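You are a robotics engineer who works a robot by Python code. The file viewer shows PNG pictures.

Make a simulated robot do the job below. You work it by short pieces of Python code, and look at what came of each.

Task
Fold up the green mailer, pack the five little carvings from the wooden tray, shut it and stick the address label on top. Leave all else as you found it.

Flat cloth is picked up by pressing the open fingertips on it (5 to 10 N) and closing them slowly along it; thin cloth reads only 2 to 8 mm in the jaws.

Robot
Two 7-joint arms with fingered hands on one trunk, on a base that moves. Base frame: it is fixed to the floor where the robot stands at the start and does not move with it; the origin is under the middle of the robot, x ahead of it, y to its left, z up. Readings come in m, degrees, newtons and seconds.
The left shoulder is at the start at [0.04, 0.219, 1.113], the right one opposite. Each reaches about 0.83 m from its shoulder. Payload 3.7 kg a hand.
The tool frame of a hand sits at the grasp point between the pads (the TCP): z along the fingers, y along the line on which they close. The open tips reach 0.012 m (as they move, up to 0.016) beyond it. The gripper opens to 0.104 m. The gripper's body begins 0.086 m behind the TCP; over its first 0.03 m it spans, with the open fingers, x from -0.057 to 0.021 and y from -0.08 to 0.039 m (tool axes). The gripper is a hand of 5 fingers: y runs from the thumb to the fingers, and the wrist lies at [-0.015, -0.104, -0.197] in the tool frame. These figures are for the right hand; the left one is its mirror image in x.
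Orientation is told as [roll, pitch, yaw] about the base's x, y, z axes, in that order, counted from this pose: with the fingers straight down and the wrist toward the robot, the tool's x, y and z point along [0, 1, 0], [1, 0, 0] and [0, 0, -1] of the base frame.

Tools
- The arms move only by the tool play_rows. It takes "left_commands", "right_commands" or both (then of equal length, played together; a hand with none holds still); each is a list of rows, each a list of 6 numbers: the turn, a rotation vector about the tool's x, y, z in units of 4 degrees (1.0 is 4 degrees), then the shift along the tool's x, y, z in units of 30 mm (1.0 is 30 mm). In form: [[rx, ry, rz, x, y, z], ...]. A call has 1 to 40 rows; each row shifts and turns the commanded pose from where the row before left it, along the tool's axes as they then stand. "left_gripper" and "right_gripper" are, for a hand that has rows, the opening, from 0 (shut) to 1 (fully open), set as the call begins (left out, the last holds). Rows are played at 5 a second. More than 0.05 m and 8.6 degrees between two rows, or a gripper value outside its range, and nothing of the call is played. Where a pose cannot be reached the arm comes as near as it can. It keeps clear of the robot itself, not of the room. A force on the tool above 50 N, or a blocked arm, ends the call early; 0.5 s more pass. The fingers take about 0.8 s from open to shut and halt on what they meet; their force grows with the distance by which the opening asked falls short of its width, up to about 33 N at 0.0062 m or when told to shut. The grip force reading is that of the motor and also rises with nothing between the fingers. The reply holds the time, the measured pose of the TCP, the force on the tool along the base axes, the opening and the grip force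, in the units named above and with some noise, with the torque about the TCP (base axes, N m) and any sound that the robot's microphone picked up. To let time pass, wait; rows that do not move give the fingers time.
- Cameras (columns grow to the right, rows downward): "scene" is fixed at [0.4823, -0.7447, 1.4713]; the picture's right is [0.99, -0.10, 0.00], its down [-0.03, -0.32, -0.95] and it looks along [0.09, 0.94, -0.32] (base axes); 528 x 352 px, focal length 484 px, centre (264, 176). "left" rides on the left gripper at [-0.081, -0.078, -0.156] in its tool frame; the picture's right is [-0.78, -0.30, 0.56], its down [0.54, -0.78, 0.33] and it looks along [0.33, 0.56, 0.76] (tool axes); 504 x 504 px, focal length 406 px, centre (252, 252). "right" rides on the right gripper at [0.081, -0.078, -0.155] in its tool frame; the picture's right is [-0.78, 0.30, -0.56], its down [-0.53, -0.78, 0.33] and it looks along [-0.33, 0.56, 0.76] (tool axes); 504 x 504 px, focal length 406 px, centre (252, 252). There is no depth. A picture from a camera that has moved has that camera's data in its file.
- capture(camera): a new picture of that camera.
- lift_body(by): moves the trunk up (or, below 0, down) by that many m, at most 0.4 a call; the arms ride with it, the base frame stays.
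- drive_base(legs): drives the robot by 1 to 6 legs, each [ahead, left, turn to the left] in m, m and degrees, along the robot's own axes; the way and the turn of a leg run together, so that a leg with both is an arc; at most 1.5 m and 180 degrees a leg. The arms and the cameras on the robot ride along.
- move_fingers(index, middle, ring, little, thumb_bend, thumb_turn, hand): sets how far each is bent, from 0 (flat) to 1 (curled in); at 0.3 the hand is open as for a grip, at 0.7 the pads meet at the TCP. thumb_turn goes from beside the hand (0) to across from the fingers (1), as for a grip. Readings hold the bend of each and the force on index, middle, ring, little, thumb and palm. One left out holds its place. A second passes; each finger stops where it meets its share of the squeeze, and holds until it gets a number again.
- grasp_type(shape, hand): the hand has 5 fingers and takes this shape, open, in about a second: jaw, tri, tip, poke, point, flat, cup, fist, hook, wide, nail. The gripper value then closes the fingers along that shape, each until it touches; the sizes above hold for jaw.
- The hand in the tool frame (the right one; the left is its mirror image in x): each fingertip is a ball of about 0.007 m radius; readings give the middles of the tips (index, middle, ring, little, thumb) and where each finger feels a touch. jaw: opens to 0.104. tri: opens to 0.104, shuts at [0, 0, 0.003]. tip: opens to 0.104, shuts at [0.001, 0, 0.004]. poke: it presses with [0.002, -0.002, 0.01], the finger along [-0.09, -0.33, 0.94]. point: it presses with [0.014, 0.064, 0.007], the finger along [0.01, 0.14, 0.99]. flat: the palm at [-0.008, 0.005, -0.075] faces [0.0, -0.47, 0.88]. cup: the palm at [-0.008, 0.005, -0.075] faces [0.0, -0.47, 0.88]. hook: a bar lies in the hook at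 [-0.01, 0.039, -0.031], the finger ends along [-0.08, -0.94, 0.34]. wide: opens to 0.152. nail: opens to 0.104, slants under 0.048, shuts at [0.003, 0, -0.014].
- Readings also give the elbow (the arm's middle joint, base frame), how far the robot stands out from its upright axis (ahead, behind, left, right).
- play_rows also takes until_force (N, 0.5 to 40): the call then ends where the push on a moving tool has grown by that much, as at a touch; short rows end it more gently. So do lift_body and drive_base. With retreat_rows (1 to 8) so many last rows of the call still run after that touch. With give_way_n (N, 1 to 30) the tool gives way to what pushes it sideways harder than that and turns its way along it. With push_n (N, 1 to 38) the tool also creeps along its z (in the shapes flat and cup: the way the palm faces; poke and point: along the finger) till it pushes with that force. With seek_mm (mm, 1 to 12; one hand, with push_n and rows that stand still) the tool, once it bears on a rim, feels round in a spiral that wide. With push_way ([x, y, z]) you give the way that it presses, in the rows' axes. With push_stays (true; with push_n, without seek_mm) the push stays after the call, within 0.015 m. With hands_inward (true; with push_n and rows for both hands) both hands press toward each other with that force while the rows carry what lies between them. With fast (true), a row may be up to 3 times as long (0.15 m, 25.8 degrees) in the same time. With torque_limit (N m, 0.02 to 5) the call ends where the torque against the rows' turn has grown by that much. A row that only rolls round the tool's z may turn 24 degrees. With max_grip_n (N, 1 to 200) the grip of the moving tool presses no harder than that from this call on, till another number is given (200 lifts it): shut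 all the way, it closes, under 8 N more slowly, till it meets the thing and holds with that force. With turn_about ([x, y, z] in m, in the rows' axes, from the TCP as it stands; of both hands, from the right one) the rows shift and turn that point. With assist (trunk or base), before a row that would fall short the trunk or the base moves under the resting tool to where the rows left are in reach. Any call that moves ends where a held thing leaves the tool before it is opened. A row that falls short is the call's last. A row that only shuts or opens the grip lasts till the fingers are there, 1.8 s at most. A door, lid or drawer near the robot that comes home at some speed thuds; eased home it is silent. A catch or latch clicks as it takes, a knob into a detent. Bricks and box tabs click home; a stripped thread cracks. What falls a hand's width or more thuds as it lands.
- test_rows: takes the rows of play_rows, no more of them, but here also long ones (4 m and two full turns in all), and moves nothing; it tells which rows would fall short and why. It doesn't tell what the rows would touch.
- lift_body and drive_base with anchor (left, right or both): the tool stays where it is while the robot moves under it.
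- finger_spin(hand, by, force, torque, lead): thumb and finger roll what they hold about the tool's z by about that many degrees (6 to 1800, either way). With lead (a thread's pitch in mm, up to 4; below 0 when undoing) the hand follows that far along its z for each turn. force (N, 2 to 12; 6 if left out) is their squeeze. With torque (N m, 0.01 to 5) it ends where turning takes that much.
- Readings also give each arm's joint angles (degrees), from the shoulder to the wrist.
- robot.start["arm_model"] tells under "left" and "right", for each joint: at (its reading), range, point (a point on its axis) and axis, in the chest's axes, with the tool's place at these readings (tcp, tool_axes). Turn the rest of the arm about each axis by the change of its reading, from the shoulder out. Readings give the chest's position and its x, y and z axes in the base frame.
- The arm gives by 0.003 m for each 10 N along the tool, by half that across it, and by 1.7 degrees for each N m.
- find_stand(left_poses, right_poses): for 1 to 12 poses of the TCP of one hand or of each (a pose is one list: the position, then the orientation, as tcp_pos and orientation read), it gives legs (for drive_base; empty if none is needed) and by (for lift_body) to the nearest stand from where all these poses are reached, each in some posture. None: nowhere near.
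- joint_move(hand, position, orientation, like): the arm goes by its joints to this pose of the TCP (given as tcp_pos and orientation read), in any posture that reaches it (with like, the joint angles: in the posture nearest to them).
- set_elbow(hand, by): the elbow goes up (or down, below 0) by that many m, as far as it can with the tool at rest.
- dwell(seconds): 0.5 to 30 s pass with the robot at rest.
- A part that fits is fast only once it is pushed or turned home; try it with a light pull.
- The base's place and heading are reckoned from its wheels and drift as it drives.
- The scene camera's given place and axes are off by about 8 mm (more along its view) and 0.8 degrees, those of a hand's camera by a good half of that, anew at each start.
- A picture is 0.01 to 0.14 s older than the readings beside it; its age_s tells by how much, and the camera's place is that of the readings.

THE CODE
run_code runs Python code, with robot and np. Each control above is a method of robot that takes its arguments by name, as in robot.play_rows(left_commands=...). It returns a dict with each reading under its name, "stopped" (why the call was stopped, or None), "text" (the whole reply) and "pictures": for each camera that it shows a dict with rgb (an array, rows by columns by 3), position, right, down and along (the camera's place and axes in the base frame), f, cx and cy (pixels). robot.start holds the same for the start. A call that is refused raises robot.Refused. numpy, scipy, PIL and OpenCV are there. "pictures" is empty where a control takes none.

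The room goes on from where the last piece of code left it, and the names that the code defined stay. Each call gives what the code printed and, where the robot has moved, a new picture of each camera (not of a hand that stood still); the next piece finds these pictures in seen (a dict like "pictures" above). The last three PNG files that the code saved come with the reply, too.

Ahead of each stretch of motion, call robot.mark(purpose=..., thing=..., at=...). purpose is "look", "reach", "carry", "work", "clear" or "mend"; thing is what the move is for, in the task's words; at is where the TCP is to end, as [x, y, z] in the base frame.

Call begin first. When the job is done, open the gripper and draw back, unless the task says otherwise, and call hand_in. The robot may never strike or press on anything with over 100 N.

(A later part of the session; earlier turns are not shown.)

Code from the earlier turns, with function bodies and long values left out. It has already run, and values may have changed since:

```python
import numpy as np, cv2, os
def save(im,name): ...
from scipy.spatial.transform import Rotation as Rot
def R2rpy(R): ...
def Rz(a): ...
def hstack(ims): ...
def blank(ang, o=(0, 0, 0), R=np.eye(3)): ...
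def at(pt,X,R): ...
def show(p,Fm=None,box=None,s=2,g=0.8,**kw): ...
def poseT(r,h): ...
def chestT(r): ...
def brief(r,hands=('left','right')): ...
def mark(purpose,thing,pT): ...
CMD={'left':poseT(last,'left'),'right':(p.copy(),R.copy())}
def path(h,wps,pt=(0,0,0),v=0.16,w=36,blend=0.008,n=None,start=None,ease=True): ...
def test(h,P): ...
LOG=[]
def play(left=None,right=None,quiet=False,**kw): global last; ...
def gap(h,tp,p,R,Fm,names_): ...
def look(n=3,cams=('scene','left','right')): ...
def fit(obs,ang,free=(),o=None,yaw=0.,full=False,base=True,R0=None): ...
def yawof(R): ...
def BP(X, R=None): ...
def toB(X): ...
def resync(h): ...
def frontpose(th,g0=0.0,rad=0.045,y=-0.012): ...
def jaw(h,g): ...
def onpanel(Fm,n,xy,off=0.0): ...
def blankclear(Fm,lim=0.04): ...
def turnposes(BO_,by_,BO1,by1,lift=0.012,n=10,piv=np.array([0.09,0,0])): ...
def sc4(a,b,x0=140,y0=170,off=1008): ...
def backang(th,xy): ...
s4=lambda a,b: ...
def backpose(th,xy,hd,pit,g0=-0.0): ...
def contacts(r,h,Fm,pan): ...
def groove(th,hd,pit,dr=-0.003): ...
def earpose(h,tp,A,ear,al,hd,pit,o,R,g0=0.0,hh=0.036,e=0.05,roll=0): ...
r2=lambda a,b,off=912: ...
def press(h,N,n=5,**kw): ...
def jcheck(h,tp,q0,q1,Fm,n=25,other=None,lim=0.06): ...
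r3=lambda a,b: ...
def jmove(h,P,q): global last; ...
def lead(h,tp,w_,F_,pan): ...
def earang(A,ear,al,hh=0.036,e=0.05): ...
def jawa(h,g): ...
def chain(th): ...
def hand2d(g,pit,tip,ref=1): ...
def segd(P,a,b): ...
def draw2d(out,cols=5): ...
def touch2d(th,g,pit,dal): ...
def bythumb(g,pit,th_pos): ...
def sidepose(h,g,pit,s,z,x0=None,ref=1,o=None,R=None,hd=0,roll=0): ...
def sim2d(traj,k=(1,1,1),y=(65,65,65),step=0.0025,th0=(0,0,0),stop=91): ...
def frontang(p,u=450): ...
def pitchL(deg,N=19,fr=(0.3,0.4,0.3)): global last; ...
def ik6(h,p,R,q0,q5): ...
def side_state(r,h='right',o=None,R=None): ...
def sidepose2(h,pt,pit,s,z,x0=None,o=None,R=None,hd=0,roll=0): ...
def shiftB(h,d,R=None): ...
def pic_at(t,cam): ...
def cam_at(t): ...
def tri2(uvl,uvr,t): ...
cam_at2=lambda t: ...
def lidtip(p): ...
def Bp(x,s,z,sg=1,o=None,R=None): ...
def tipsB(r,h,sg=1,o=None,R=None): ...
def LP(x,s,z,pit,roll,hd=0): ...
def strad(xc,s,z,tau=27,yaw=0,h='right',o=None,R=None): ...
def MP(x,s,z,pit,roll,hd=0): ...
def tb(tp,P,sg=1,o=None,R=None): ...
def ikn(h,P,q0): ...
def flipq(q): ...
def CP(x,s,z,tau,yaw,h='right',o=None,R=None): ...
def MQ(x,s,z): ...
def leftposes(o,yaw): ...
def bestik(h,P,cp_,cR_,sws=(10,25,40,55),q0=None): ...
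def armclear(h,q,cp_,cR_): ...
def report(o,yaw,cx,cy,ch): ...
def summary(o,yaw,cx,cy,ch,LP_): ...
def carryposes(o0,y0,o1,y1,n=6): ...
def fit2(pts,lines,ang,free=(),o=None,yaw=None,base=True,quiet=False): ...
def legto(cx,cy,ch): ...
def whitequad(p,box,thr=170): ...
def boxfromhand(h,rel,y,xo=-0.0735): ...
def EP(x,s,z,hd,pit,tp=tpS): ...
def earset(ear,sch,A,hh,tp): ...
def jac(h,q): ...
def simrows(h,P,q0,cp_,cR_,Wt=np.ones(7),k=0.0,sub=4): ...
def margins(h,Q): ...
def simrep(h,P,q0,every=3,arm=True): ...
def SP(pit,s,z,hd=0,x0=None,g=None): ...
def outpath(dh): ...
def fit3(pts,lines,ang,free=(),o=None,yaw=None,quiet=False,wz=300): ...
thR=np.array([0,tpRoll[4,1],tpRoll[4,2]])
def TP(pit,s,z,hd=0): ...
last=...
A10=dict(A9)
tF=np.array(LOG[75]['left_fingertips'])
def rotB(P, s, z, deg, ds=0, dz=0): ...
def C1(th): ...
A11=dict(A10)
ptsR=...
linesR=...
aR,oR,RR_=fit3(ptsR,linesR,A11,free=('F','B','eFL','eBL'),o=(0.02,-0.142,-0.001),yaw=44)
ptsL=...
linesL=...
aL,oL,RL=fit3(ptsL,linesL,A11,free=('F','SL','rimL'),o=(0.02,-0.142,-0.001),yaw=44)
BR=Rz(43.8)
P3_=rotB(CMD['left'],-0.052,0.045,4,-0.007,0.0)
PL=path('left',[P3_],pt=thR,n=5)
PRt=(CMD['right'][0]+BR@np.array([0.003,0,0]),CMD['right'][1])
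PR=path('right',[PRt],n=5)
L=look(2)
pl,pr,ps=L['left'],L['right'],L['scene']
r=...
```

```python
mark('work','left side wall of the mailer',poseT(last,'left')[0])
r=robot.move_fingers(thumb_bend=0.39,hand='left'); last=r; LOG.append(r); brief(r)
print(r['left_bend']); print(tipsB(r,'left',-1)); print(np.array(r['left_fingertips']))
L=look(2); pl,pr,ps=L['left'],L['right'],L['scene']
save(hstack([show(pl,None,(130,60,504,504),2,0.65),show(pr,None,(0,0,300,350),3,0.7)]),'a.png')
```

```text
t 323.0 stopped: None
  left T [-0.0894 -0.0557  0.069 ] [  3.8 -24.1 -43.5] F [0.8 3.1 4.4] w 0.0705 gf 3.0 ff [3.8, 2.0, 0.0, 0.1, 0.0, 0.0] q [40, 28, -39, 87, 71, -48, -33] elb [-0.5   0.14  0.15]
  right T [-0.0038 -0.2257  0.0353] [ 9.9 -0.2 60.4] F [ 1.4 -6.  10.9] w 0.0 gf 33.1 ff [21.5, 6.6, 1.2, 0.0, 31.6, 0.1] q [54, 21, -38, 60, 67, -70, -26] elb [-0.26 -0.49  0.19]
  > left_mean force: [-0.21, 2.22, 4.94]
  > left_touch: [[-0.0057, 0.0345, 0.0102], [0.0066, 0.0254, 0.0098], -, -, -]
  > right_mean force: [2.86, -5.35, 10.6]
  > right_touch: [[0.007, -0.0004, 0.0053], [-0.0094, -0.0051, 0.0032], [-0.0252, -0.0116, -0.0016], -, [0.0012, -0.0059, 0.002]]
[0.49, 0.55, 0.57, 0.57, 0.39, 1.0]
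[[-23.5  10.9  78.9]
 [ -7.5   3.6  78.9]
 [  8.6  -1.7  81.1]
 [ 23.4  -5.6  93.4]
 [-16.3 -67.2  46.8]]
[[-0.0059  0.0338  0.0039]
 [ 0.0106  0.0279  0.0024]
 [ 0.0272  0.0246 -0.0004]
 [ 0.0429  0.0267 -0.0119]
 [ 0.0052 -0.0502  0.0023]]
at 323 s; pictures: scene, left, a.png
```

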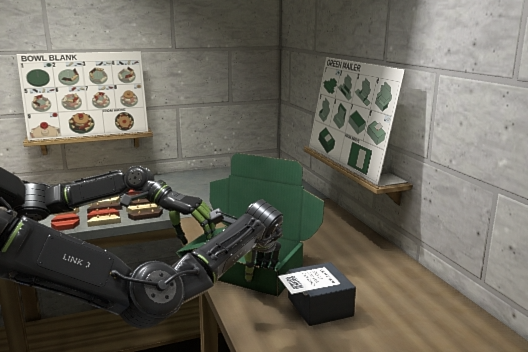

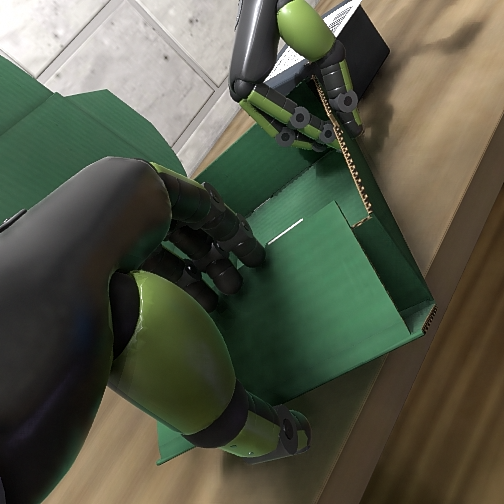

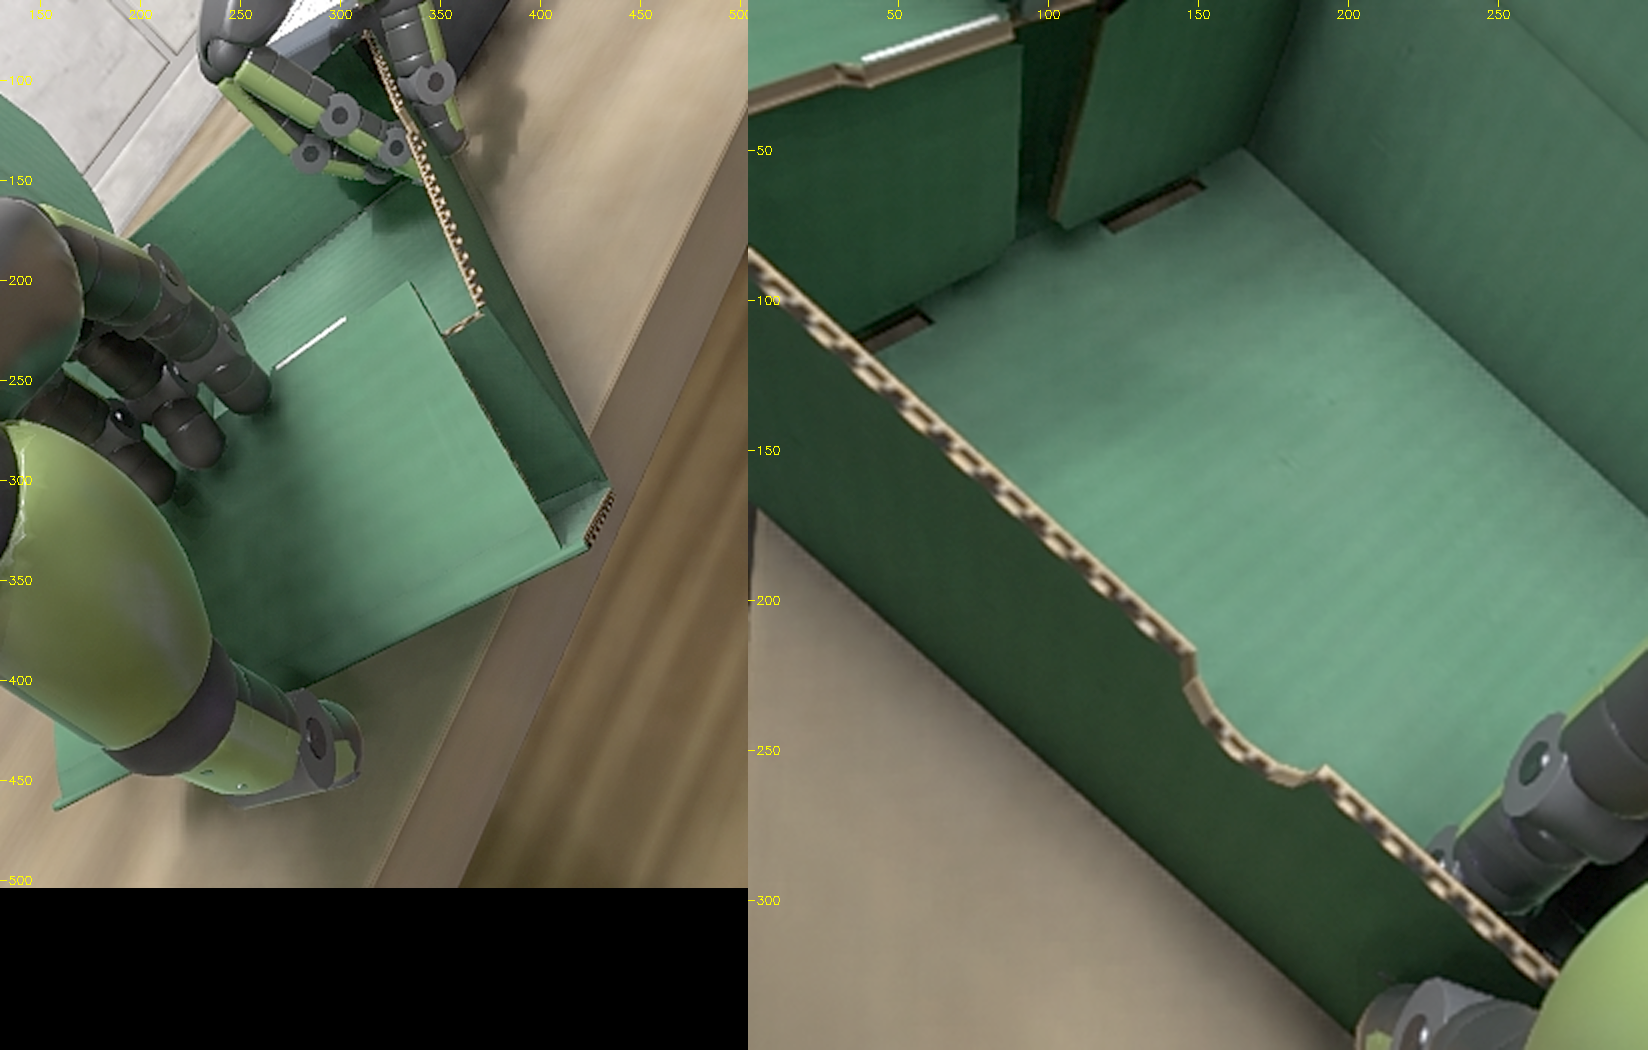

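```python
Pc=rotB(CMD['left'],0.0036,0.0785,-18)
tN=np.array(last['left_fingertips']); print(tb(tN,Pc,-1),R2rpy(Pc[1]))
PL=path('left',[Pc],pt=tN[1],v=0.05,w=24)
mark('work','left side wall of the mailer',Pc[0])
r=play(left=PL,until_force=10)
print(tipsB(r,'left',-1)); print(r['left_bend'])
L=look(2); pl,pr,ps=L['left'],L['right'],L['scene']
save(hstack([show(pl,None,(130,60,504,504),2,0.65),show(pr,None,(0,0,300,350),3,0.7)]),'a.png')
```

```text
[[-24, 10, 77], [-8, 3, 75], [8, -3, 75], [23, -10, 86], [-17, -55, 23]] [  2.2516 -41.5374 -42.9988]
t 324.7 stopped: None
  left T [-0.0867 -0.057   0.0612] [  2.8 -42.  -43.1] F [-2.7  2.7  5.3] w 0.0688 gf 3.0 ff [0.0, 5.8, 0.1, 0.0, 0.0, 0.0] q [29, 24, -29, 83, 93, -38, -62] elb [-0.53  0.12  0.11]
  > left_touch: [-, [0.0076, 0.0247, 0.0098], -, -, -]
  > right_touch: [[0.0063, -0.0011, 0.0049], [-0.0099, -0.0056, 0.0032], [-0.0254, -0.0112, -0.0023], -, [0.0003, -0.0062, 0.0015]]
  > left joints allow a turn about the tool's z of: [140.0, -10.0]
  off plan left [1.  1.7 3.3] 0.7
[[-22.5   9.1  80.7]
 [ -6.4   1.3  78.2]
 [  9.7  -3.5  79. ]
 [ 24.4 -11.   89.5]
 [-15.4 -55.3  27.2]]
[0.49, 0.56, 0.57, 0.57, 0.4, 1.0]
at 325 s; pictures: scene, left, a.png
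```

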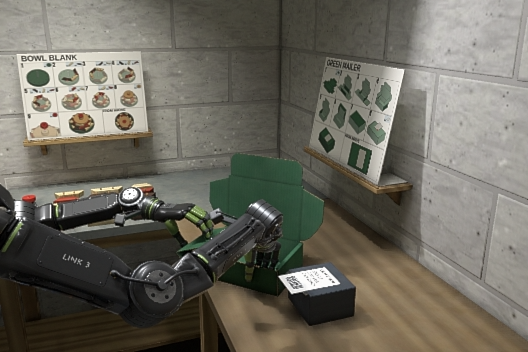

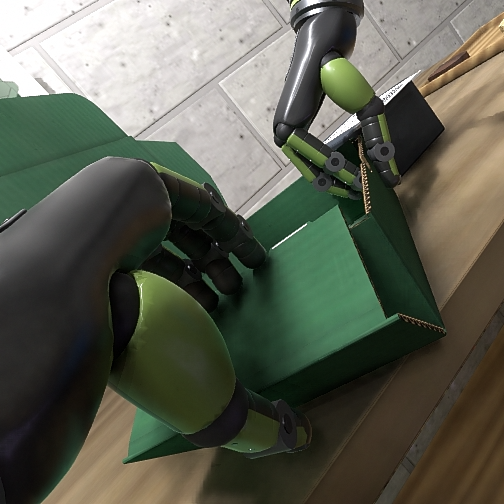

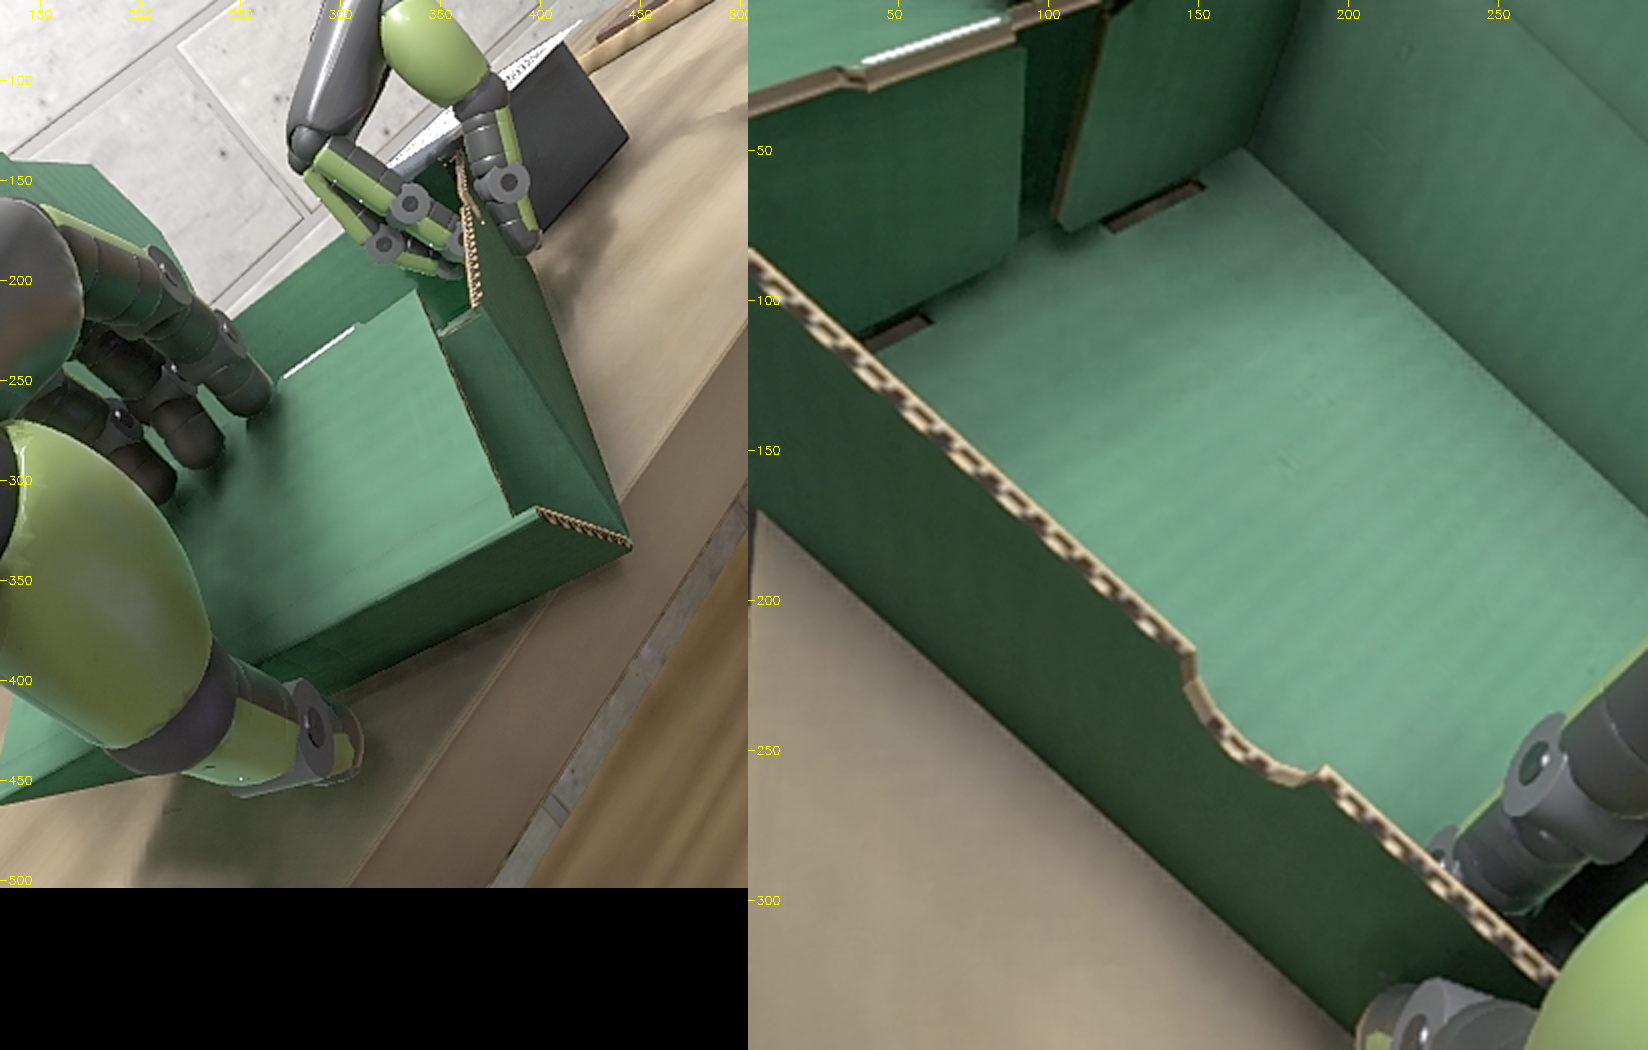

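```python
Rref=CMD['left'][1]; pit0=-41.5
def TQ(pit,s,z,x=-0.019,pt=None):
    R=Rot.from_rotvec(BR[:,0]*np.radians(pit-pit0)).as_matrix()@Rref
    return at(tF[4] if pt is None else pt,Bp(x,s,z,-1),R)
print(tb(tF,CMD['left'],-1))
wps=[TQ(-49,-0.036,0.042),TQ(-47,-0.022,0.0505),TQ(-42,-0.0095,0.054)]
for w_ in wps: print(tb(tF,w_,-1))
PL=path('left',wps,pt=tF[4],v=0.035,w=20)
cp,cR=chestT(last); Q=simrep('left',PL,last['left_joint angles'],every=4); print(len(PL),test('left',PL))
mark('work','left side wall of the mailer',wps[-1][0])
r=play(left=PL,left_gripper=0.44,until_force=10); brief(r,('right',))
print(tipsB(r,'left',-1)); print(r['left_bend'])
L=look(2); pl,pr,ps=L['left'],L['right'],L['scene']
save(hstack([show(pl,None,(130,60,504,504),2,0.65),show(pr,None,(0,0,300,350),3,0.7)]),'a.png')
```

```text
[[-26, 8, 76], [-8, 7, 75], [8, 2, 78], [22, -7, 90], [-21, -40, 36]]
[[-23, 6, 88], [-6, 5, 87], [10, 0, 89], [25, -10, 100], [-19, -36, 42]]
[[-23, 22, 95], [-6, 21, 94], [10, 16, 97], [25, 6, 107], [-19, -22, 50]]
[[-23, 38, 95], [-6, 37, 94], [10, 32, 97], [25, 23, 108], [-19, -9, 54]]
   0 [29, 24, -29, 83, 93, -38, -62] m 47 err 5 ('parts', 121, array([-0.53,  0.12,  0.11]))
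   4 [28, 21, -25, 80, 100, -39, -71] m 44 err 0 ('table', 124, array([-0.52,  0.1 ,  0.1 ]))
   8 [34, 21, -32, 80, 91, -37, -59] m 44 err 0 ('table', 132, array([-0.5 ,  0.11,  0.12]))
   8 [34, 21, -32, 80, 91, -37, -59] m 44 err 0 ('table', 132, array([-0.5 ,  0.11,  0.12]))
9 every row is in reach
t 327.4 stopped: stopped in row 8 (left hand): the force on the tool changed by as much as was asked; the commanded pose now lies on the row's line, as far along as the tool got
  left T [-0.0677 -0.0751  0.0772] [  2.1 -42.2 -42.7] F [-1.1  3.1  3. ] w 0.018 gf 1.4 ff [0.0, 0.9, 0.0, 0.1, 3.6, 0.0] q [34, 23, -33, 81, 91, -36, -58] elb [-0.51  0.11  0.12]
  > left_touch: [-, [0.0066, 0.0088, 0.0106], -, -, [0.0001, -0.019, 0.0069]]
  > right_touch: [[0.0074, -0.0005, 0.0058], [-0.0097, -0.0061, 0.0024], [-0.0257, -0.0104, -0.001], -, [0.0002, -0.0056, 0.0016]]
  > left joints allow a turn about the tool's z of: [140.0, -10.0]
  > stopped in row 8 (left hand): the force on the tool changed by as much as was asked; the commanded pose now lies on the row's line, as far along as the tool got
  off plan left [-2.5  4.   0.6] 0.3
t 327.4 stopped: stopped in row 8 (left hand): the force on the tool changed by as much as was asked; the commanded pose now lies on the row's line, as far along as the tool got
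  right T [-0.0013 -0.2262  0.037 ] [ 9.8 -0.3 60.1] F [ 3.1 -1.6  3. ] w 0.0 gf 33.0 ff [21.7, 6.9, 1.5, 0.1, 29.6, 0.1] q [54, 21, -38, 60, 66, -70, -25] elb [-0.27 -0.49  0.19]
  > left_touch: [-, [0.0066, 0.0088, 0.0106], -, -, [0.0001, -0.019, 0.0069]]
  > right_touch: [[0.0074, -0.0005, 0.0058], [-0.0097, -0.0061, 0.0024], [-0.0257, -0.0104, -0.001], -, [0.0002, -0.0056, 0.0016]]
  > left joints allow a turn about the tool's z of: [140.0, -10.0]
  > stopped in row 8 (left hand): the force on the tool changed by as much as was asked; the commanded pose now lies on the row's line, as far along as the tool got
[[-22.8  19.2  81.4]
 [ -6.6  16.7  83.2]
 [  9.8   9.9  82.1]
 [ 24.6   1.8  92.6]
 [-16.9  -8.4  59.4]]
[0.67, 0.67, 0.7, 0.7, 0.58, 1.0]
at 327 s; pictures: scene, left, a.png
```

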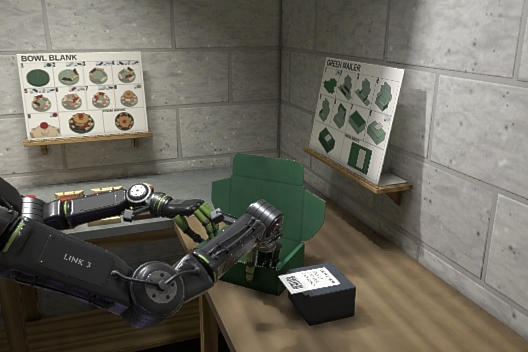

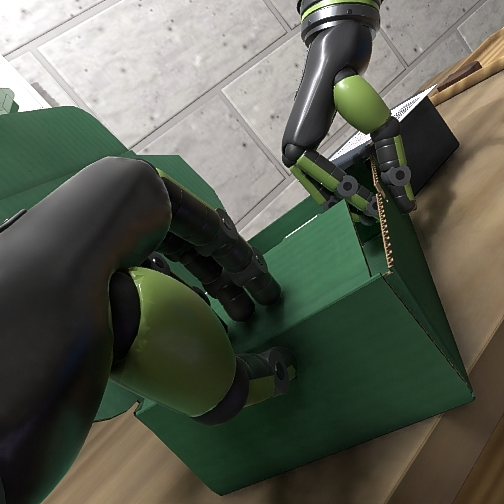

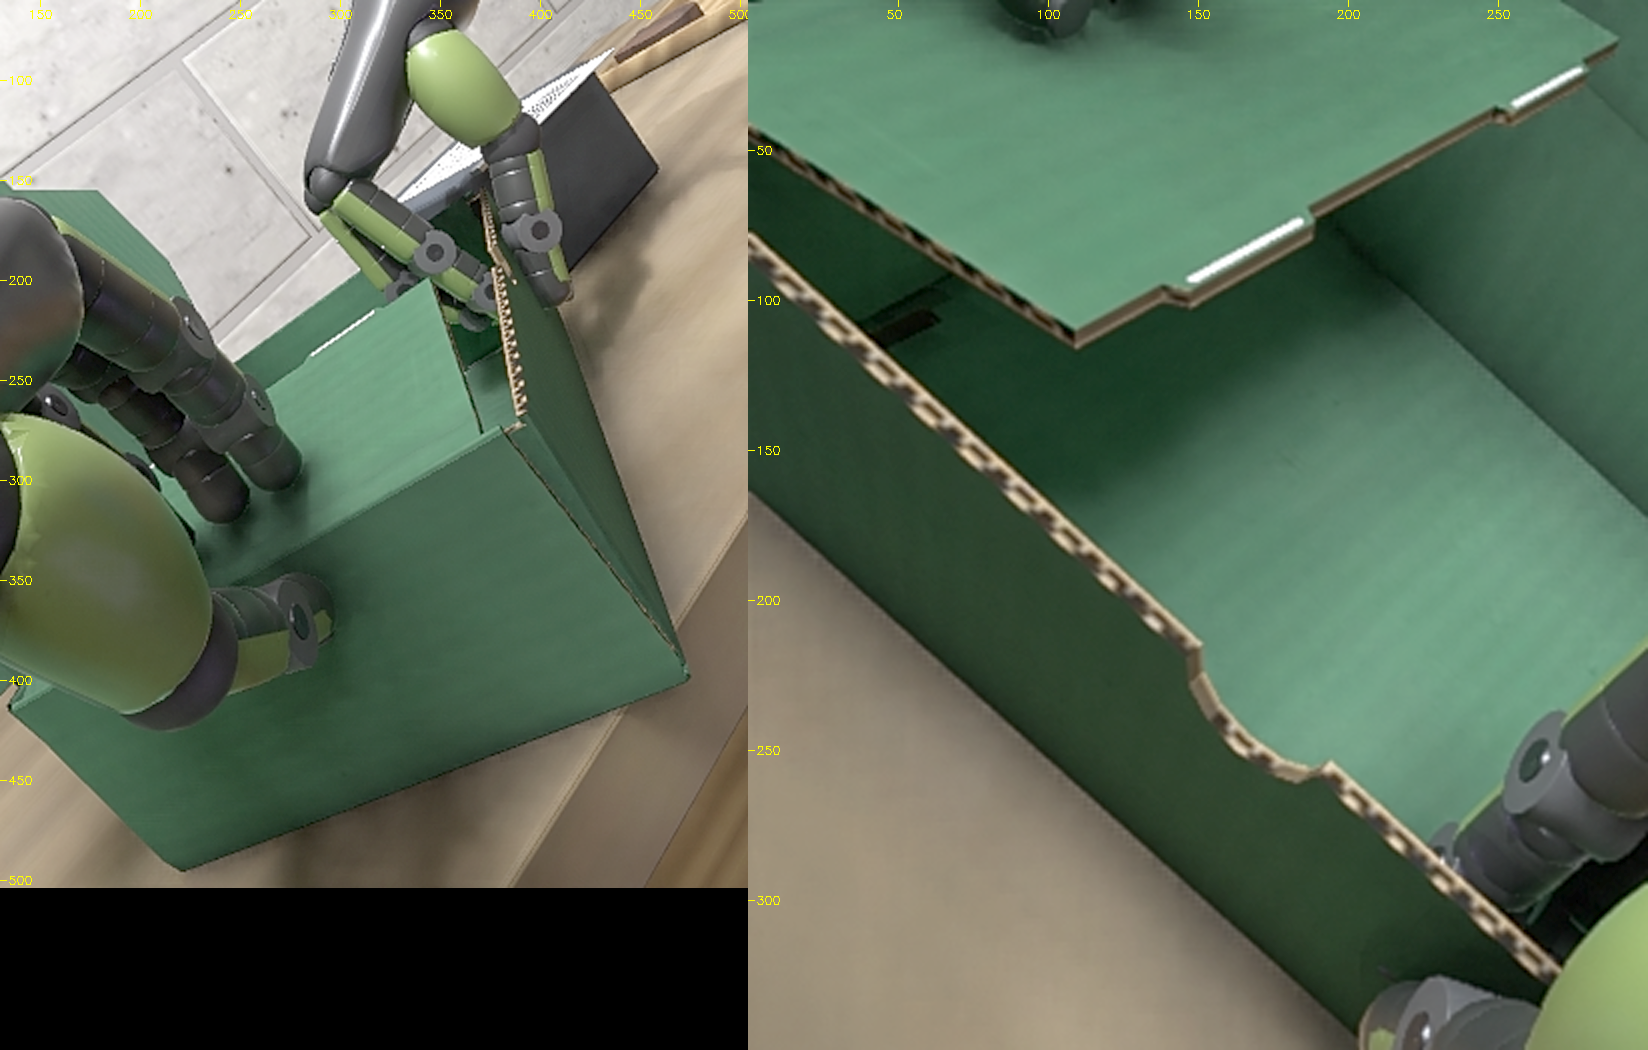

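```python
print(r['text'])
L=look(4); pl,pr,ps=L['left'],L['right'],L['scene']
save(show(pl,None,(120,130,504,504),3,0.65),'a.png'); save(show(pr,None,(0,0,504,504),2,0.7),'b.png')
```

```text
time: 327.4
left_tcp_pos: [0.4604, 0.4234, 0.9296]
left_orientation: [2.1, -42.2, -28.5]
left_force: [-1.8, 2.7, 3.0]
left_ft_torque: [0.06, 0.06, -0.01]
left_grip_width: 0.018
left_grasp_force: 1.4
left_shape: jaw
left_bend: [0.67, 0.67, 0.7, 0.7, 0.58, 1.0]
left_finger forces: [0.0, 0.9, 0.0, 0.1, 3.6, 0.0]
left_fingertips: [[-0.0065, 0.0115, 0.0046], [0.0099, 0.0116, 0.0028], [0.0268, 0.0066, 0.0004], [0.0425, 0.0083, -0.0116], [0.0012, -0.0234, 0.0029]]
left_touch: [-, [0.0066, 0.0088, 0.0106], -, -, [0.0001, -0.019, 0.0069]]
left_joint angles: [33.7, 22.6, -32.7, 81.4, 91.2, -36.4, -57.8]
left_elbow: [-0.0105, 0.5001, 0.9747]
right_tcp_pos: [0.5618, 0.2931, 0.8894]
right_orientation: [9.8, -0.3, 74.3]
right_force: [3.4, -0.8, 3.0]
right_ft_torque: [0.04, -0.02, -0.02]
right_grip_width: 0.0
right_grasp_force: 33.0
right_shape: jaw
right_bend: [0.7, 0.72, 0.73, 0.72, 0.67, 1.0]
right_finger forces: [21.7, 6.9, 1.5, 0.1, 29.6, 0.1]
right_fingertips: [[0.0055, 0.0035, 0.0041], [-0.0108, -0.0011, 0.0032], [-0.0252, -0.0044, -0.0015], [-0.0427, 0.0025, -0.0116], [0.0006, -0.0096, 0.0016]]
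right_touch: [[0.0074, -0.0005, 0.0058], [-0.0097, -0.0061, 0.0024], [-0.0257, -0.0104, -0.001], -, [0.0002, -0.0056, 0.0016]]
right_joint angles: [54.0, 20.9, -37.5, 60.1, 66.4, -70.0, -25.3]
right_elbow: [0.3716, -0.0317, 1.0447]
left joints allow a turn about the tool's z of: [140.0, -10.0]
trunk travel left (down, up): [-0.447, 0.025]
robot x, y, heading: [-0.0409, 0.1074, 29.6]
stands out: [0.686, 0.309, 0.407, 0.396]
chest position: [-0.0369, 0.1072, 1.2088]
chest axes: [[0.8705, 0.4921, -0.0025], [-0.4921, 0.8705, -0.0002], [0.0021, 0.0014, 1.0]]
stopped in row 8 (left hand): the force on the tool changed by as much as was asked; the commanded pose now lies on the row's line, as far along as the tool got
at 327 s; pictures: a.png, b.png
```

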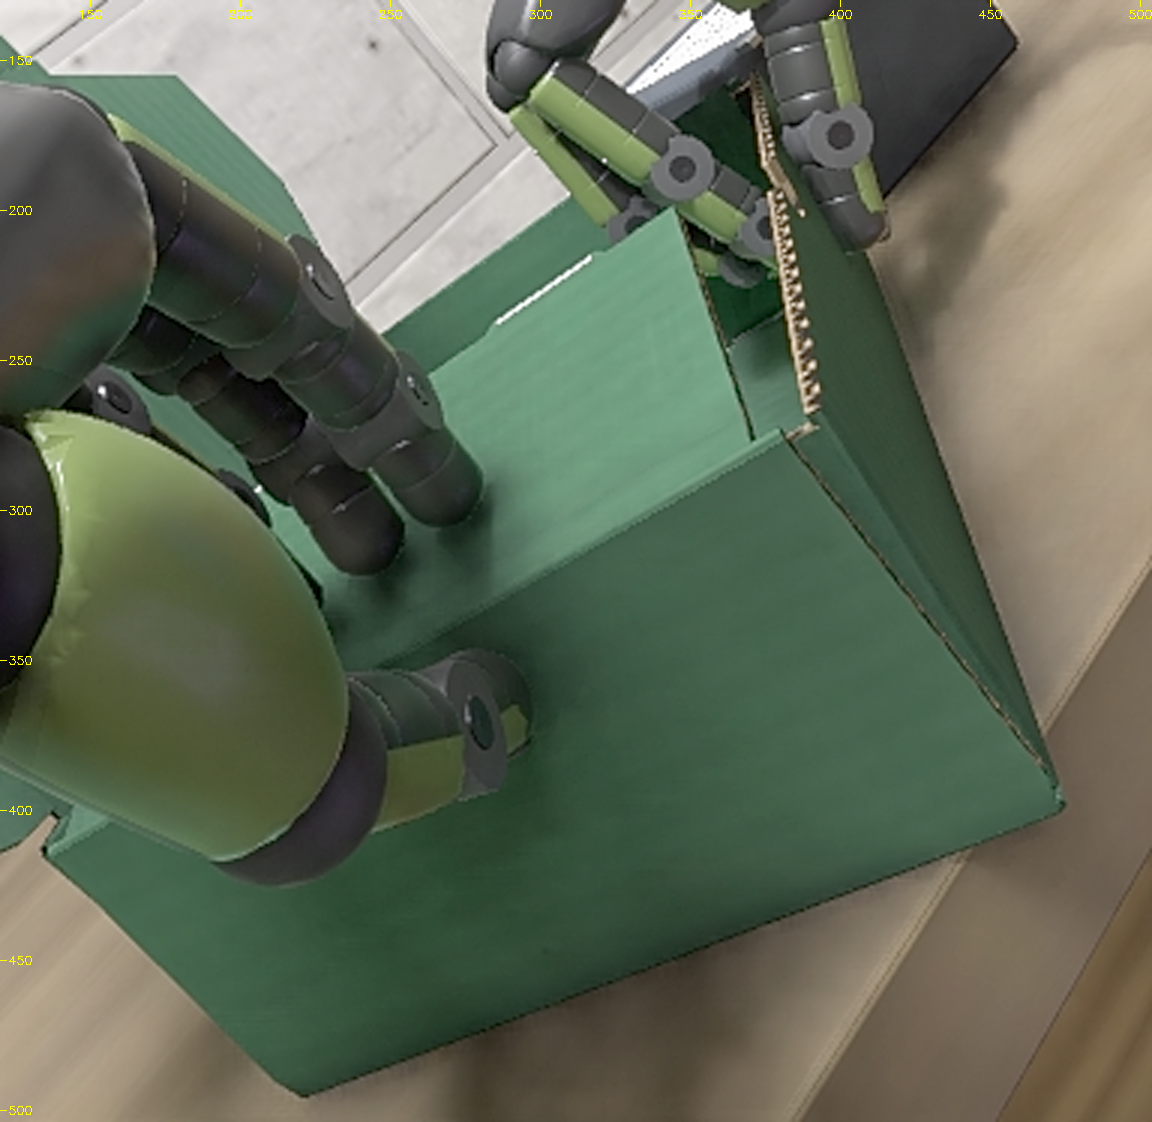

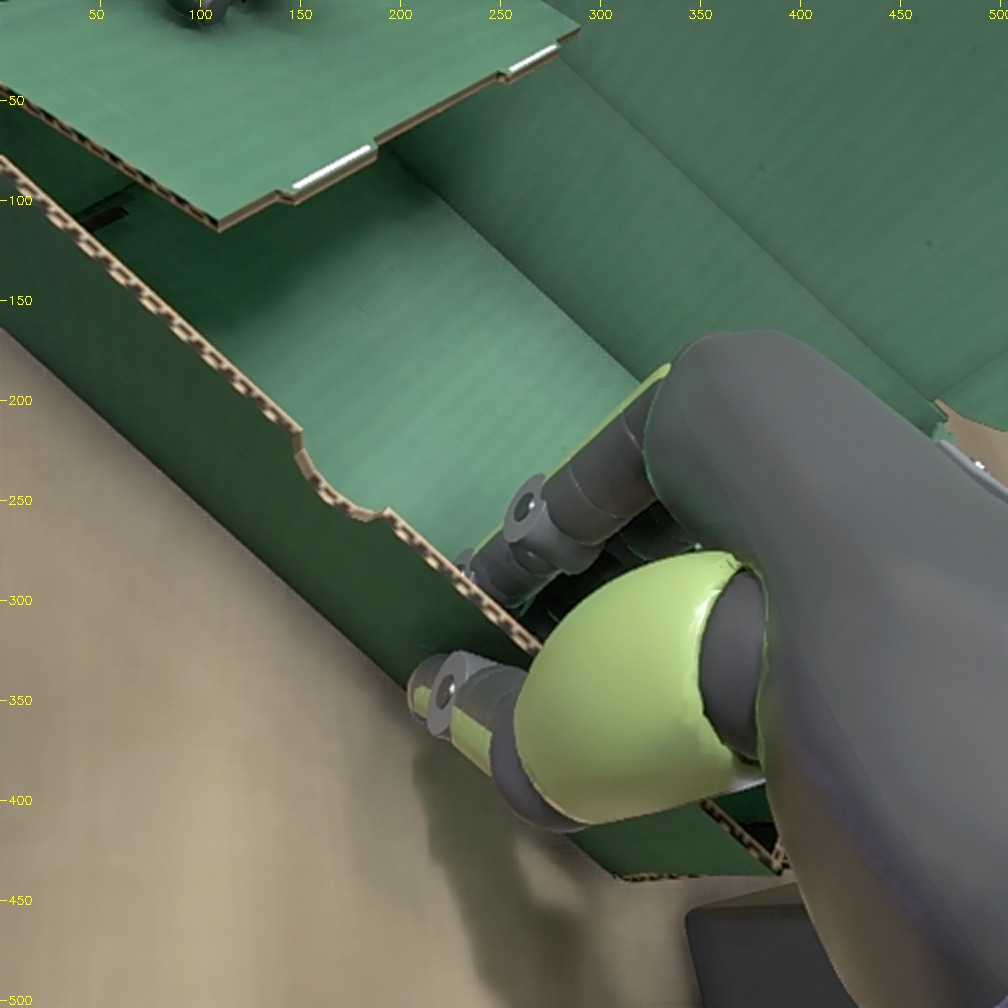

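```python
A12=dict(A11); A12.update(F=85,B=85,eFL=90,eBL=90,SL=88,rimL=80,IL=2)
ptsL=[(pl,'IL',(-0.0692,0.26,-0.001),(344,199.5)),(pl,'SL',(-0.076,0.1878,-0.0007),(381,274.5)),(pl,'base',(-0.0765,0.1175,-0.001),(474.5,399)),(pl,'base',(0.0765,0.1175,-0.001),(221,495.5)),(pl,'F',(-0.1435,0.1155,-0.0005),(391,267.5)),(pl,'F',(-0.1435,-0.1155,0),(371,154)),(pl,'SL',(0.076,0.1878,-0.0007),(134.5,414))]
linesL=[(pl,'base',(-0.077,-0.1,-0.001),(-0.077,0.1,-0.001),[(409,215),(455,340)])]
aL,oL,RL=fit3(ptsL,linesL,A12,free=('F','SL','rimL'),o=(0.02,-0.142,-0.001),yaw=44)
ptsR=[(pr,'IL',(-0.0692,0.26,-0.001),(109.5,110)),(pr,'IL',(0.0692,0.26,-0.001),(289,13)),(pr,'base',(-0.077,-0.117,-0.001),(310,437.5))]
linesR=[(pr,'F',(-0.144,-0.1),(-0.144,0.1),[(0,79),(147,214),(197,258),(268,323)]),(pr,'base',(0.075,-0.1,0.001),(0.075,0.1,0.001),[(200,77),(320,187)]),(pr,'base',(-0.077,-0.1,-0.001),(-0.077,0.1,-0.001),[(2,165),(200,340)]),(pr,'B',(0.145,-0.1,0.001),(0.145,0.1,0.001),[(282,30),(466,200)])]
aR,oR,RR_=fit3(ptsR,linesR,aL,free=('F','B','rimL'),o=(0.02,-0.142,-0.001),yaw=44)
print(tipsB(last,'left',-1,oL,RL)); print(tipsB(last,'right',-1,oR,RR_)); print(tipsB(last,'left',-1))
save(show(pl,blank(aL,oL,RL),(120,130,504,504),3,0.65),'a.png')
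```

```text
fit o [ 0.0219 -0.1428  0.0013] yaw,pitch,roll [43.5 -0.3 -0.1] {'F': 86.5, 'SL': 88.0, 'rimL': 78.5} res [-0.2  0.2 -2.9  0.1  2.2 -1.9 -0.9 -1.3  1.8  2.3 -0.7  1.4 -0.8 -0.2  0.5  1.2]
fit o [ 0.0237 -0.1408 -0.0013] yaw,pitch,roll [43.5 -0.2 -0.4] {'F': 85.4, 'B': 87.1, 'rimL': 80.0} res [ 0.3  0.1 -0.4 -0.2 -0.5  0.6  1.2 -0.5  0.2 -0.6 -0.  -0.1 -0.9  0.2 -0.1  0.1]
[[-23.6  18.4  79.3]
 [ -7.4  15.8  81. ]
 [  9.    8.9  79.8]
 [ 23.8   0.7  90.2]
 [-17.9  -9.3  57.3]]
[[-75.2 155.   34.2]
 [-75.  171.9  32.2]
 [-73.9 187.2  34.3]
 [-61.9 203.5  41.1]
 [-86.3 163.8  35.8]]
[[-22.8  19.2  81.4]
 [ -6.6  16.7  83.2]
 [  9.8   9.9  82.1]
 [ 24.6   1.8  92.6]
 [-16.9  -8.4  59.4]]
at 327 s; pictures: a.png
```

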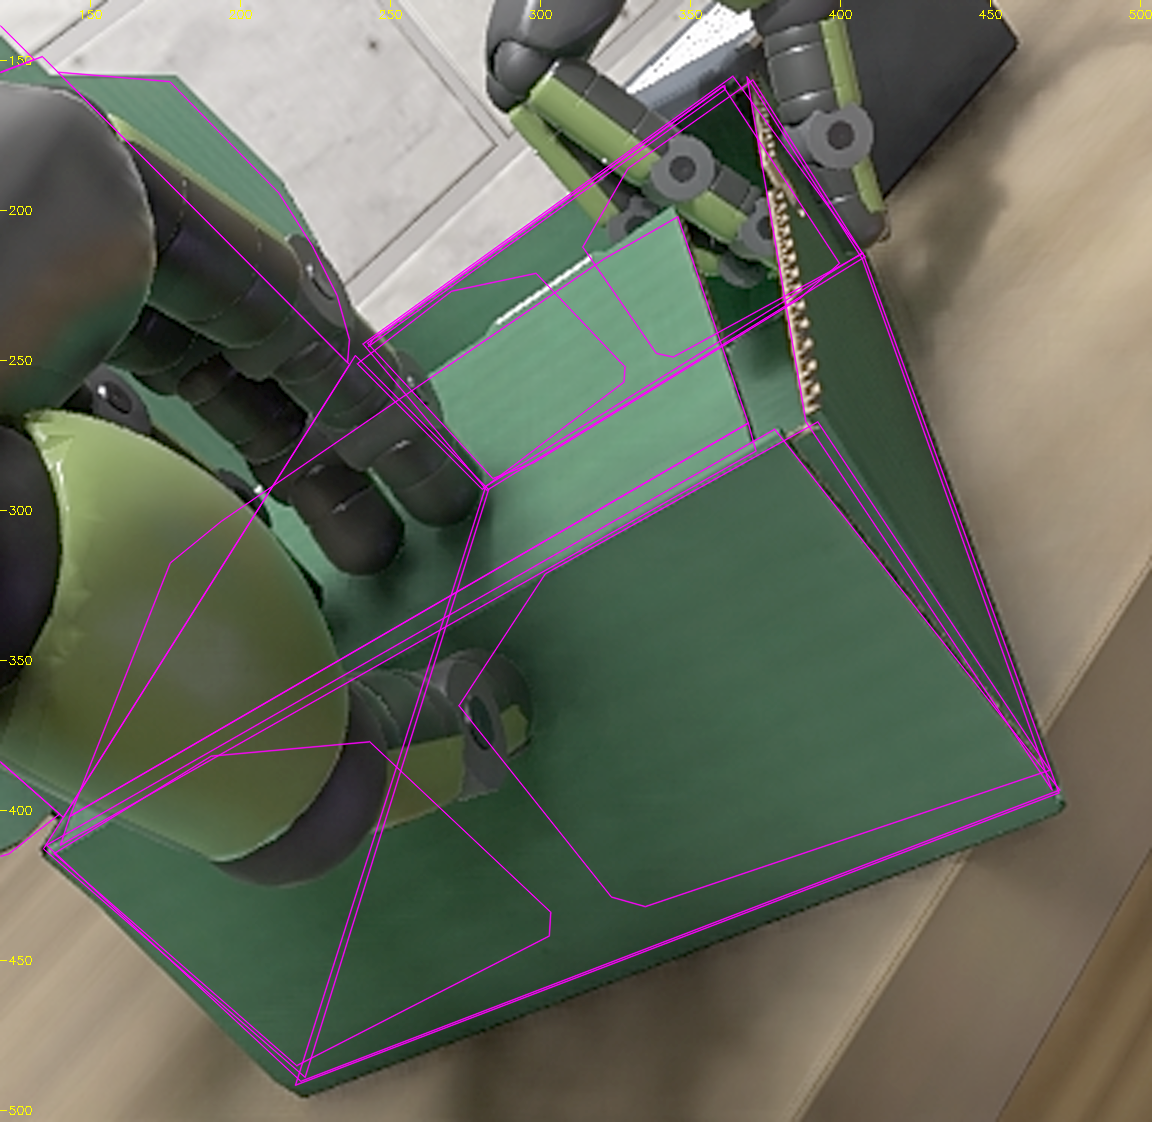

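```python
BO=np.array([0.0220,-0.1428,-0.001]); BR=Rz(43.5)
resync('left'); resync('right')
print(tipsB(last,'left',-1))
Rref=CMD['left'][1]; pit0=-42.2
Pn=TQ(-38,-0.0082,0.056,-0.018)
print(tb(tF,Pn,-1), (Pn[0]-CMD['left'][0])@BR)
PRt=(CMD['right'][0]+np.array([0,0,-0.0045]),CMD['right'][1])
mark('work','left side wall of the mailer',Pn[0])
r=play(left=path('left',[Pn],pt=tF[4],n=3,ease=False),right=path('right',[PRt],n=3,ease=False),left_gripper=0.44)
print(tipsB(r,'left',-1)); print(r['left_bend'],np.array(r['left_fingertips']))
```

```text
[[-24.   18.3  81.4]
 [ -7.8  15.6  83.2]
 [  8.6   8.8  82.1]
 [ 23.3   0.6  92.6]
 [-18.2  -9.4  59.4]]
[[-22, 42, 93], [-5, 41, 93], [12, 36, 96], [26, 28, 108], [-18, -8, 56]] [ 0.0015 -0.0084 -0.0002]
t 328.5 stopped: None
  left T [-0.0615 -0.0794  0.077 ] [  2.6 -38.6 -43. ] F [-6.7  6.7  5. ] w 0.0184 gf 0.4 ff [0.0, 1.3, 0.0, 0.0, 8.6, 0.0] q [37, 23, -36, 81, 86, -37, -51] elb [-0.5   0.12  0.13]
  right T [-0.0009 -0.2259  0.0354] [ 9.6 -0.5 60.1] F [ 2.9 -4.7  8.5] w 0.0 gf 33.1 ff [21.4, 8.9, 0.9, 0.0, 31.4, 0.0] q [54, 21, -37, 59, 66, -70, -26] elb [-0.27 -0.49  0.19]
  > left_touch: [-, [0.0066, 0.0088, 0.011], -, -, [0.0008, -0.0231, 0.007]]
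  > right_touch: [[0.0073, -0.0003, 0.0045], [-0.0099, -0.0073, 0.0028], [-0.0243, -0.01, -0.0009], -, [0.0004, -0.0048, 0.0023]]
  > left joints allow a turn about the tool's z of: [140.0, -70.0]
  > right joints allow a turn about the tool's z of: [130.0, -30.0]
  off plan left [-0.7  0.7 -0. ] 0.6
  off plan right [0.4 0.3 2.9] 0.3
[[-21.8  26.2  81.5]
 [ -6.3  23.4  82.4]
 [ 10.1  16.5  81.8]
 [ 24.8   9.   92.8]
 [-16.5  -5.8  57.6]]
[0.67, 0.68, 0.7, 0.7, 0.58, 1.0] [[-0.0058  0.0124  0.0039]
 [ 0.0099  0.0116  0.0028]
 [ 0.0268  0.0066  0.0004]
 [ 0.0425  0.0083 -0.0116]
 [ 0.0015 -0.0272  0.0032]]
at 328 s; pictures: scene, left
```

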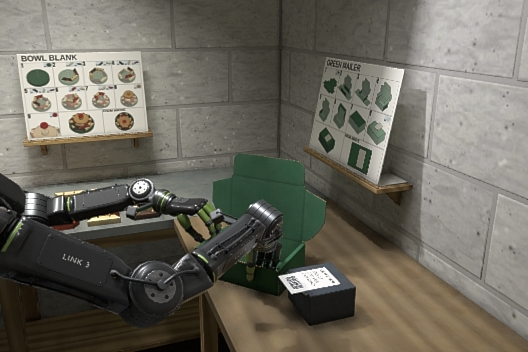

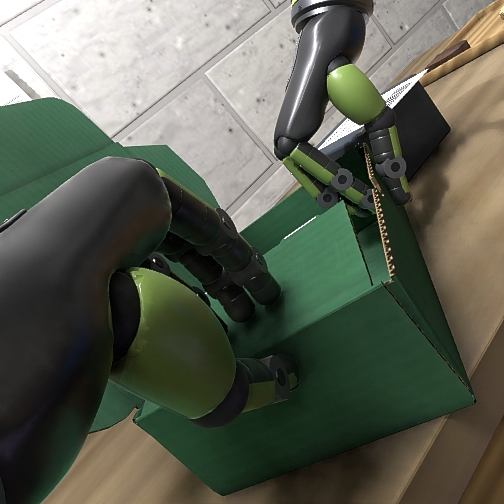

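```python
mark('work','left side wall of the mailer',poseT(last,'left')[0])
r=robot.move_fingers(index=0.47,middle=0.47,ring=0.47,little=0.47,hand='left'); last=r; LOG.append(r); brief(r,('left',))
print(r['left_bend']); print(tipsB(r,'left',-1)); print(np.array(r['left_fingertips']))
thP=np.array([0.001,-0.022,0.003]); tG=np.array(r['left_fingertips']); tG[4]=thP
print('cmd now',tb(tG,CMD['left'],-1))
wps=[TQ(-24,-0.0068,0.053,-0.018,thP),TQ(-12,-0.0068,0.047,-0.018,thP),TQ(-2,-0.0068,0.040,-0.018,thP)]
for w_ in wps: print(tb(tG,w_,-1))
PL=path('left',wps,pt=thP,v=0.035,w=20)
cp,cR=chestT(last); Q=simrep('left',PL,last['left_joint angles'],every=4); print(len(PL),test('left',PL))
```

```text
t 329.8 stopped: None
  left T [-0.0617 -0.0806  0.0765] [  2.6 -38.6 -43. ] F [-3.6  4.2  3. ] w 0.0528 gf 3.1 ff [0.3, 0.1, 0.0, 0.0, 5.2, 0.1] q [37, 23, -36, 81, 86, -37, -51] elb [-0.5   0.12  0.13]
  > left_mean force: [-5.62, 2.94, 3.52]
  > left_touch: [-, -, -, -, [0.0015, -0.0251, 0.0069]]
  > right_mean force: [2.92, -3.55, 8.05]
  > right_touch: [[0.0075, 0.0004, 0.0051], [-0.0101, -0.0054, 0.0037], [-0.0246, -0.0101, -0.0007], -, [-0.0003, -0.0054, 0.0013]]
[0.47, 0.48, 0.47, 0.47, 0.53, 1.0]
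[[-21.6  46.3  96.2]
 [ -5.9  43.5  97. ]
 [ 10.8  42.1 101.1]
 [ 25.7  33.5 111.1]
 [-17.4  -6.9  56.1]]
[[-0.0059  0.0371  0.0042]
 [ 0.01    0.0361  0.0031]
 [ 0.0269  0.0384  0.0004]
 [ 0.0429  0.0387 -0.0114]
 [ 0.0017 -0.0293  0.0029]]
cmd now [[-21, 47, 96], [-5, 44, 97], [12, 43, 101], [27, 34, 111], [-17, -1, 61]]
[[-22, 48, 76], [-6, 46, 77], [11, 45, 81], [26, 39, 93], [-18, -7, 53]]
[[-22, 52, 58], [-6, 49, 60], [11, 50, 64], [26, 47, 77], [-18, -7, 47]]
[[-22, 53, 40], [-6, 51, 43], [11, 52, 47], [26, 51, 60], [-18, -7, 40]]
   0 [37, 23, -36, 81, 86, -37, -51] m 46 err 3 ('parts', 131, array([-0.49,  0.12,  0.13]))
   4 [43, 24, -42, 81, 74, -43, -36] m 47 err 0 ('parts', 136, array([-0.47,  0.13,  0.15]))
   8 [51, 21, -48, 77, 64, -54, -26] m 44 err 0 ('parts', 159, array([-0.44,  0.12,  0.18]))
   12 [56, 16, -53, 71, 60, -62, -22] m 39 err 0 ('parts', 184, array([-0.41,  0.1 ,  0.2 ]))
   12 [56, 16, -53, 71, 60, -62, -22] m 39 err 0 ('parts', 184, array([-0.41,  0.1 ,  0.2 ]))
13 every row is in reach
at 330 s; pictures: scene, left
```

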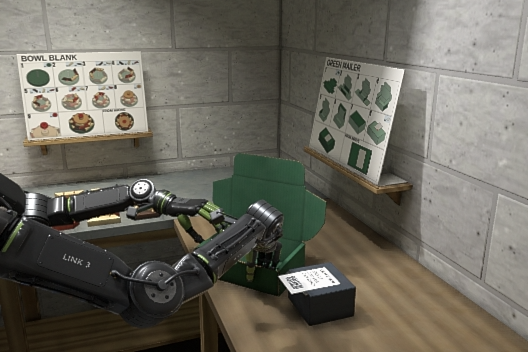

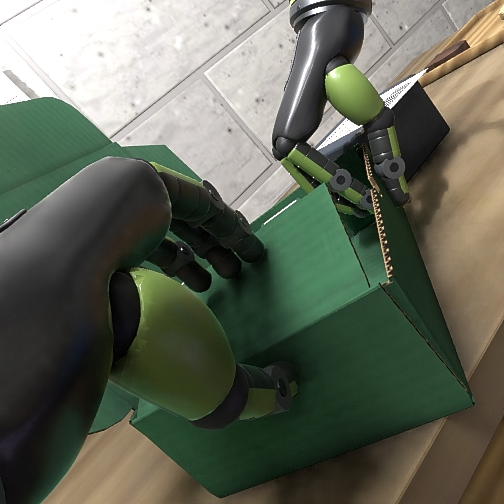

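```python
thP=np.array([0.001,-0.0268,0.003]); tG[4]=thP
print('cmd now',tb(tG,CMD['left'],-1))
wps=[TQ(-24,-0.0062,0.053,-0.018,thP),TQ(-12,-0.0062,0.048,-0.018,thP),TQ(-4,-0.0062,0.042,-0.018,thP)]
for w_ in wps: print(tb(tG,w_,-1))
PL=path('left',wps,pt=thP,v=0.035,w=20)
mark('work','left side wall of the mailer',wps[-1][0])
r=play(left=PL,until_force=14); brief(r,('right',))
print(tipsB(r,'left',-1)); print(r['left_bend'])
L=look(2); pl,pr,ps=L['left'],L['right'],L['scene']
save(hstack([show(pl,None,(130,60,504,504),2,0.65),show(pr,None,(0,0,300,350),3,0.7)]),'a.png')
```

```text
cmd now [[-21, 47, 96], [-5, 44, 97], [12, 43, 101], [27, 34, 111], [-17, -5, 58]]
[[-22, 53, 78], [-6, 50, 79], [11, 50, 83], [26, 44, 95], [-18, -6, 53]]
[[-22, 57, 60], [-6, 55, 62], [11, 55, 66], [26, 52, 79], [-18, -6, 48]]
[[-22, 58, 45], [-6, 56, 47], [11, 57, 51], [26, 56, 64], [-18, -6, 42]]
t 332.5 stopped: None
  left T [-0.057  -0.087   0.0475] [  4.7  -4.7 -43.9] F [-1.   1.6  4.2] w 0.0525 gf 2.7 ff [0.9, 1.5, 0.1, 0.1, 2.9, 0.0] q [56, 16, -52, 72, 60, -60, -23] elb [-0.42  0.1   0.19]
  > left_touch: [[-0.0068, 0.0329, 0.0092], [0.0051, 0.0378, 0.0116], -, -, [0.0023, -0.024, 0.004]]
  > right_touch: [[0.008, 0.0007, 0.0048], [-0.0083, -0.0048, 0.004], [-0.0239, -0.0102, -0.0011], -, [0.0002, -0.0058, 0.0017]]
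  > left joints allow a turn about the tool's z of: [50.0, -130.0]
  off plan left [ 0.5 -2.   0.7] 0.7
t 332.5 stopped: None
  right T [-0.0009 -0.2259  0.0353] [ 9.7 -0.6 60. ] F [ 2.3 -2.1  7.4] w 0.0 gf 33.0 ff [22.8, 7.3, 1.1, 0.1, 31.1, 0.0] q [54, 21, -37, 60, 66, -70, -26] elb [-0.26 -0.49  0.19]
  > left_touch: [[-0.0068, 0.0329, 0.0092], [0.0051, 0.0378, 0.0116], -, -, [0.0023, -0.024, 0.004]]
  > right_touch: [[0.008, 0.0007, 0.0048], [-0.0083, -0.0048, 0.004], [-0.0239, -0.0102, -0.0011], -, [0.0002, -0.0058, 0.0017]]
  > left joints allow a turn about the tool's z of: [50.0, -130.0]
[[-23.5  58.5  46.5]
 [ -7.5  58.9  47.7]
 [  9.6  59.   52.5]
 [ 24.6  57.5  65.5]
 [-17.1  -9.   41.3]]
[0.47, 0.47, 0.47, 0.47, 0.54, 1.0]
at 332 s; pictures: scene, left, a.png
```

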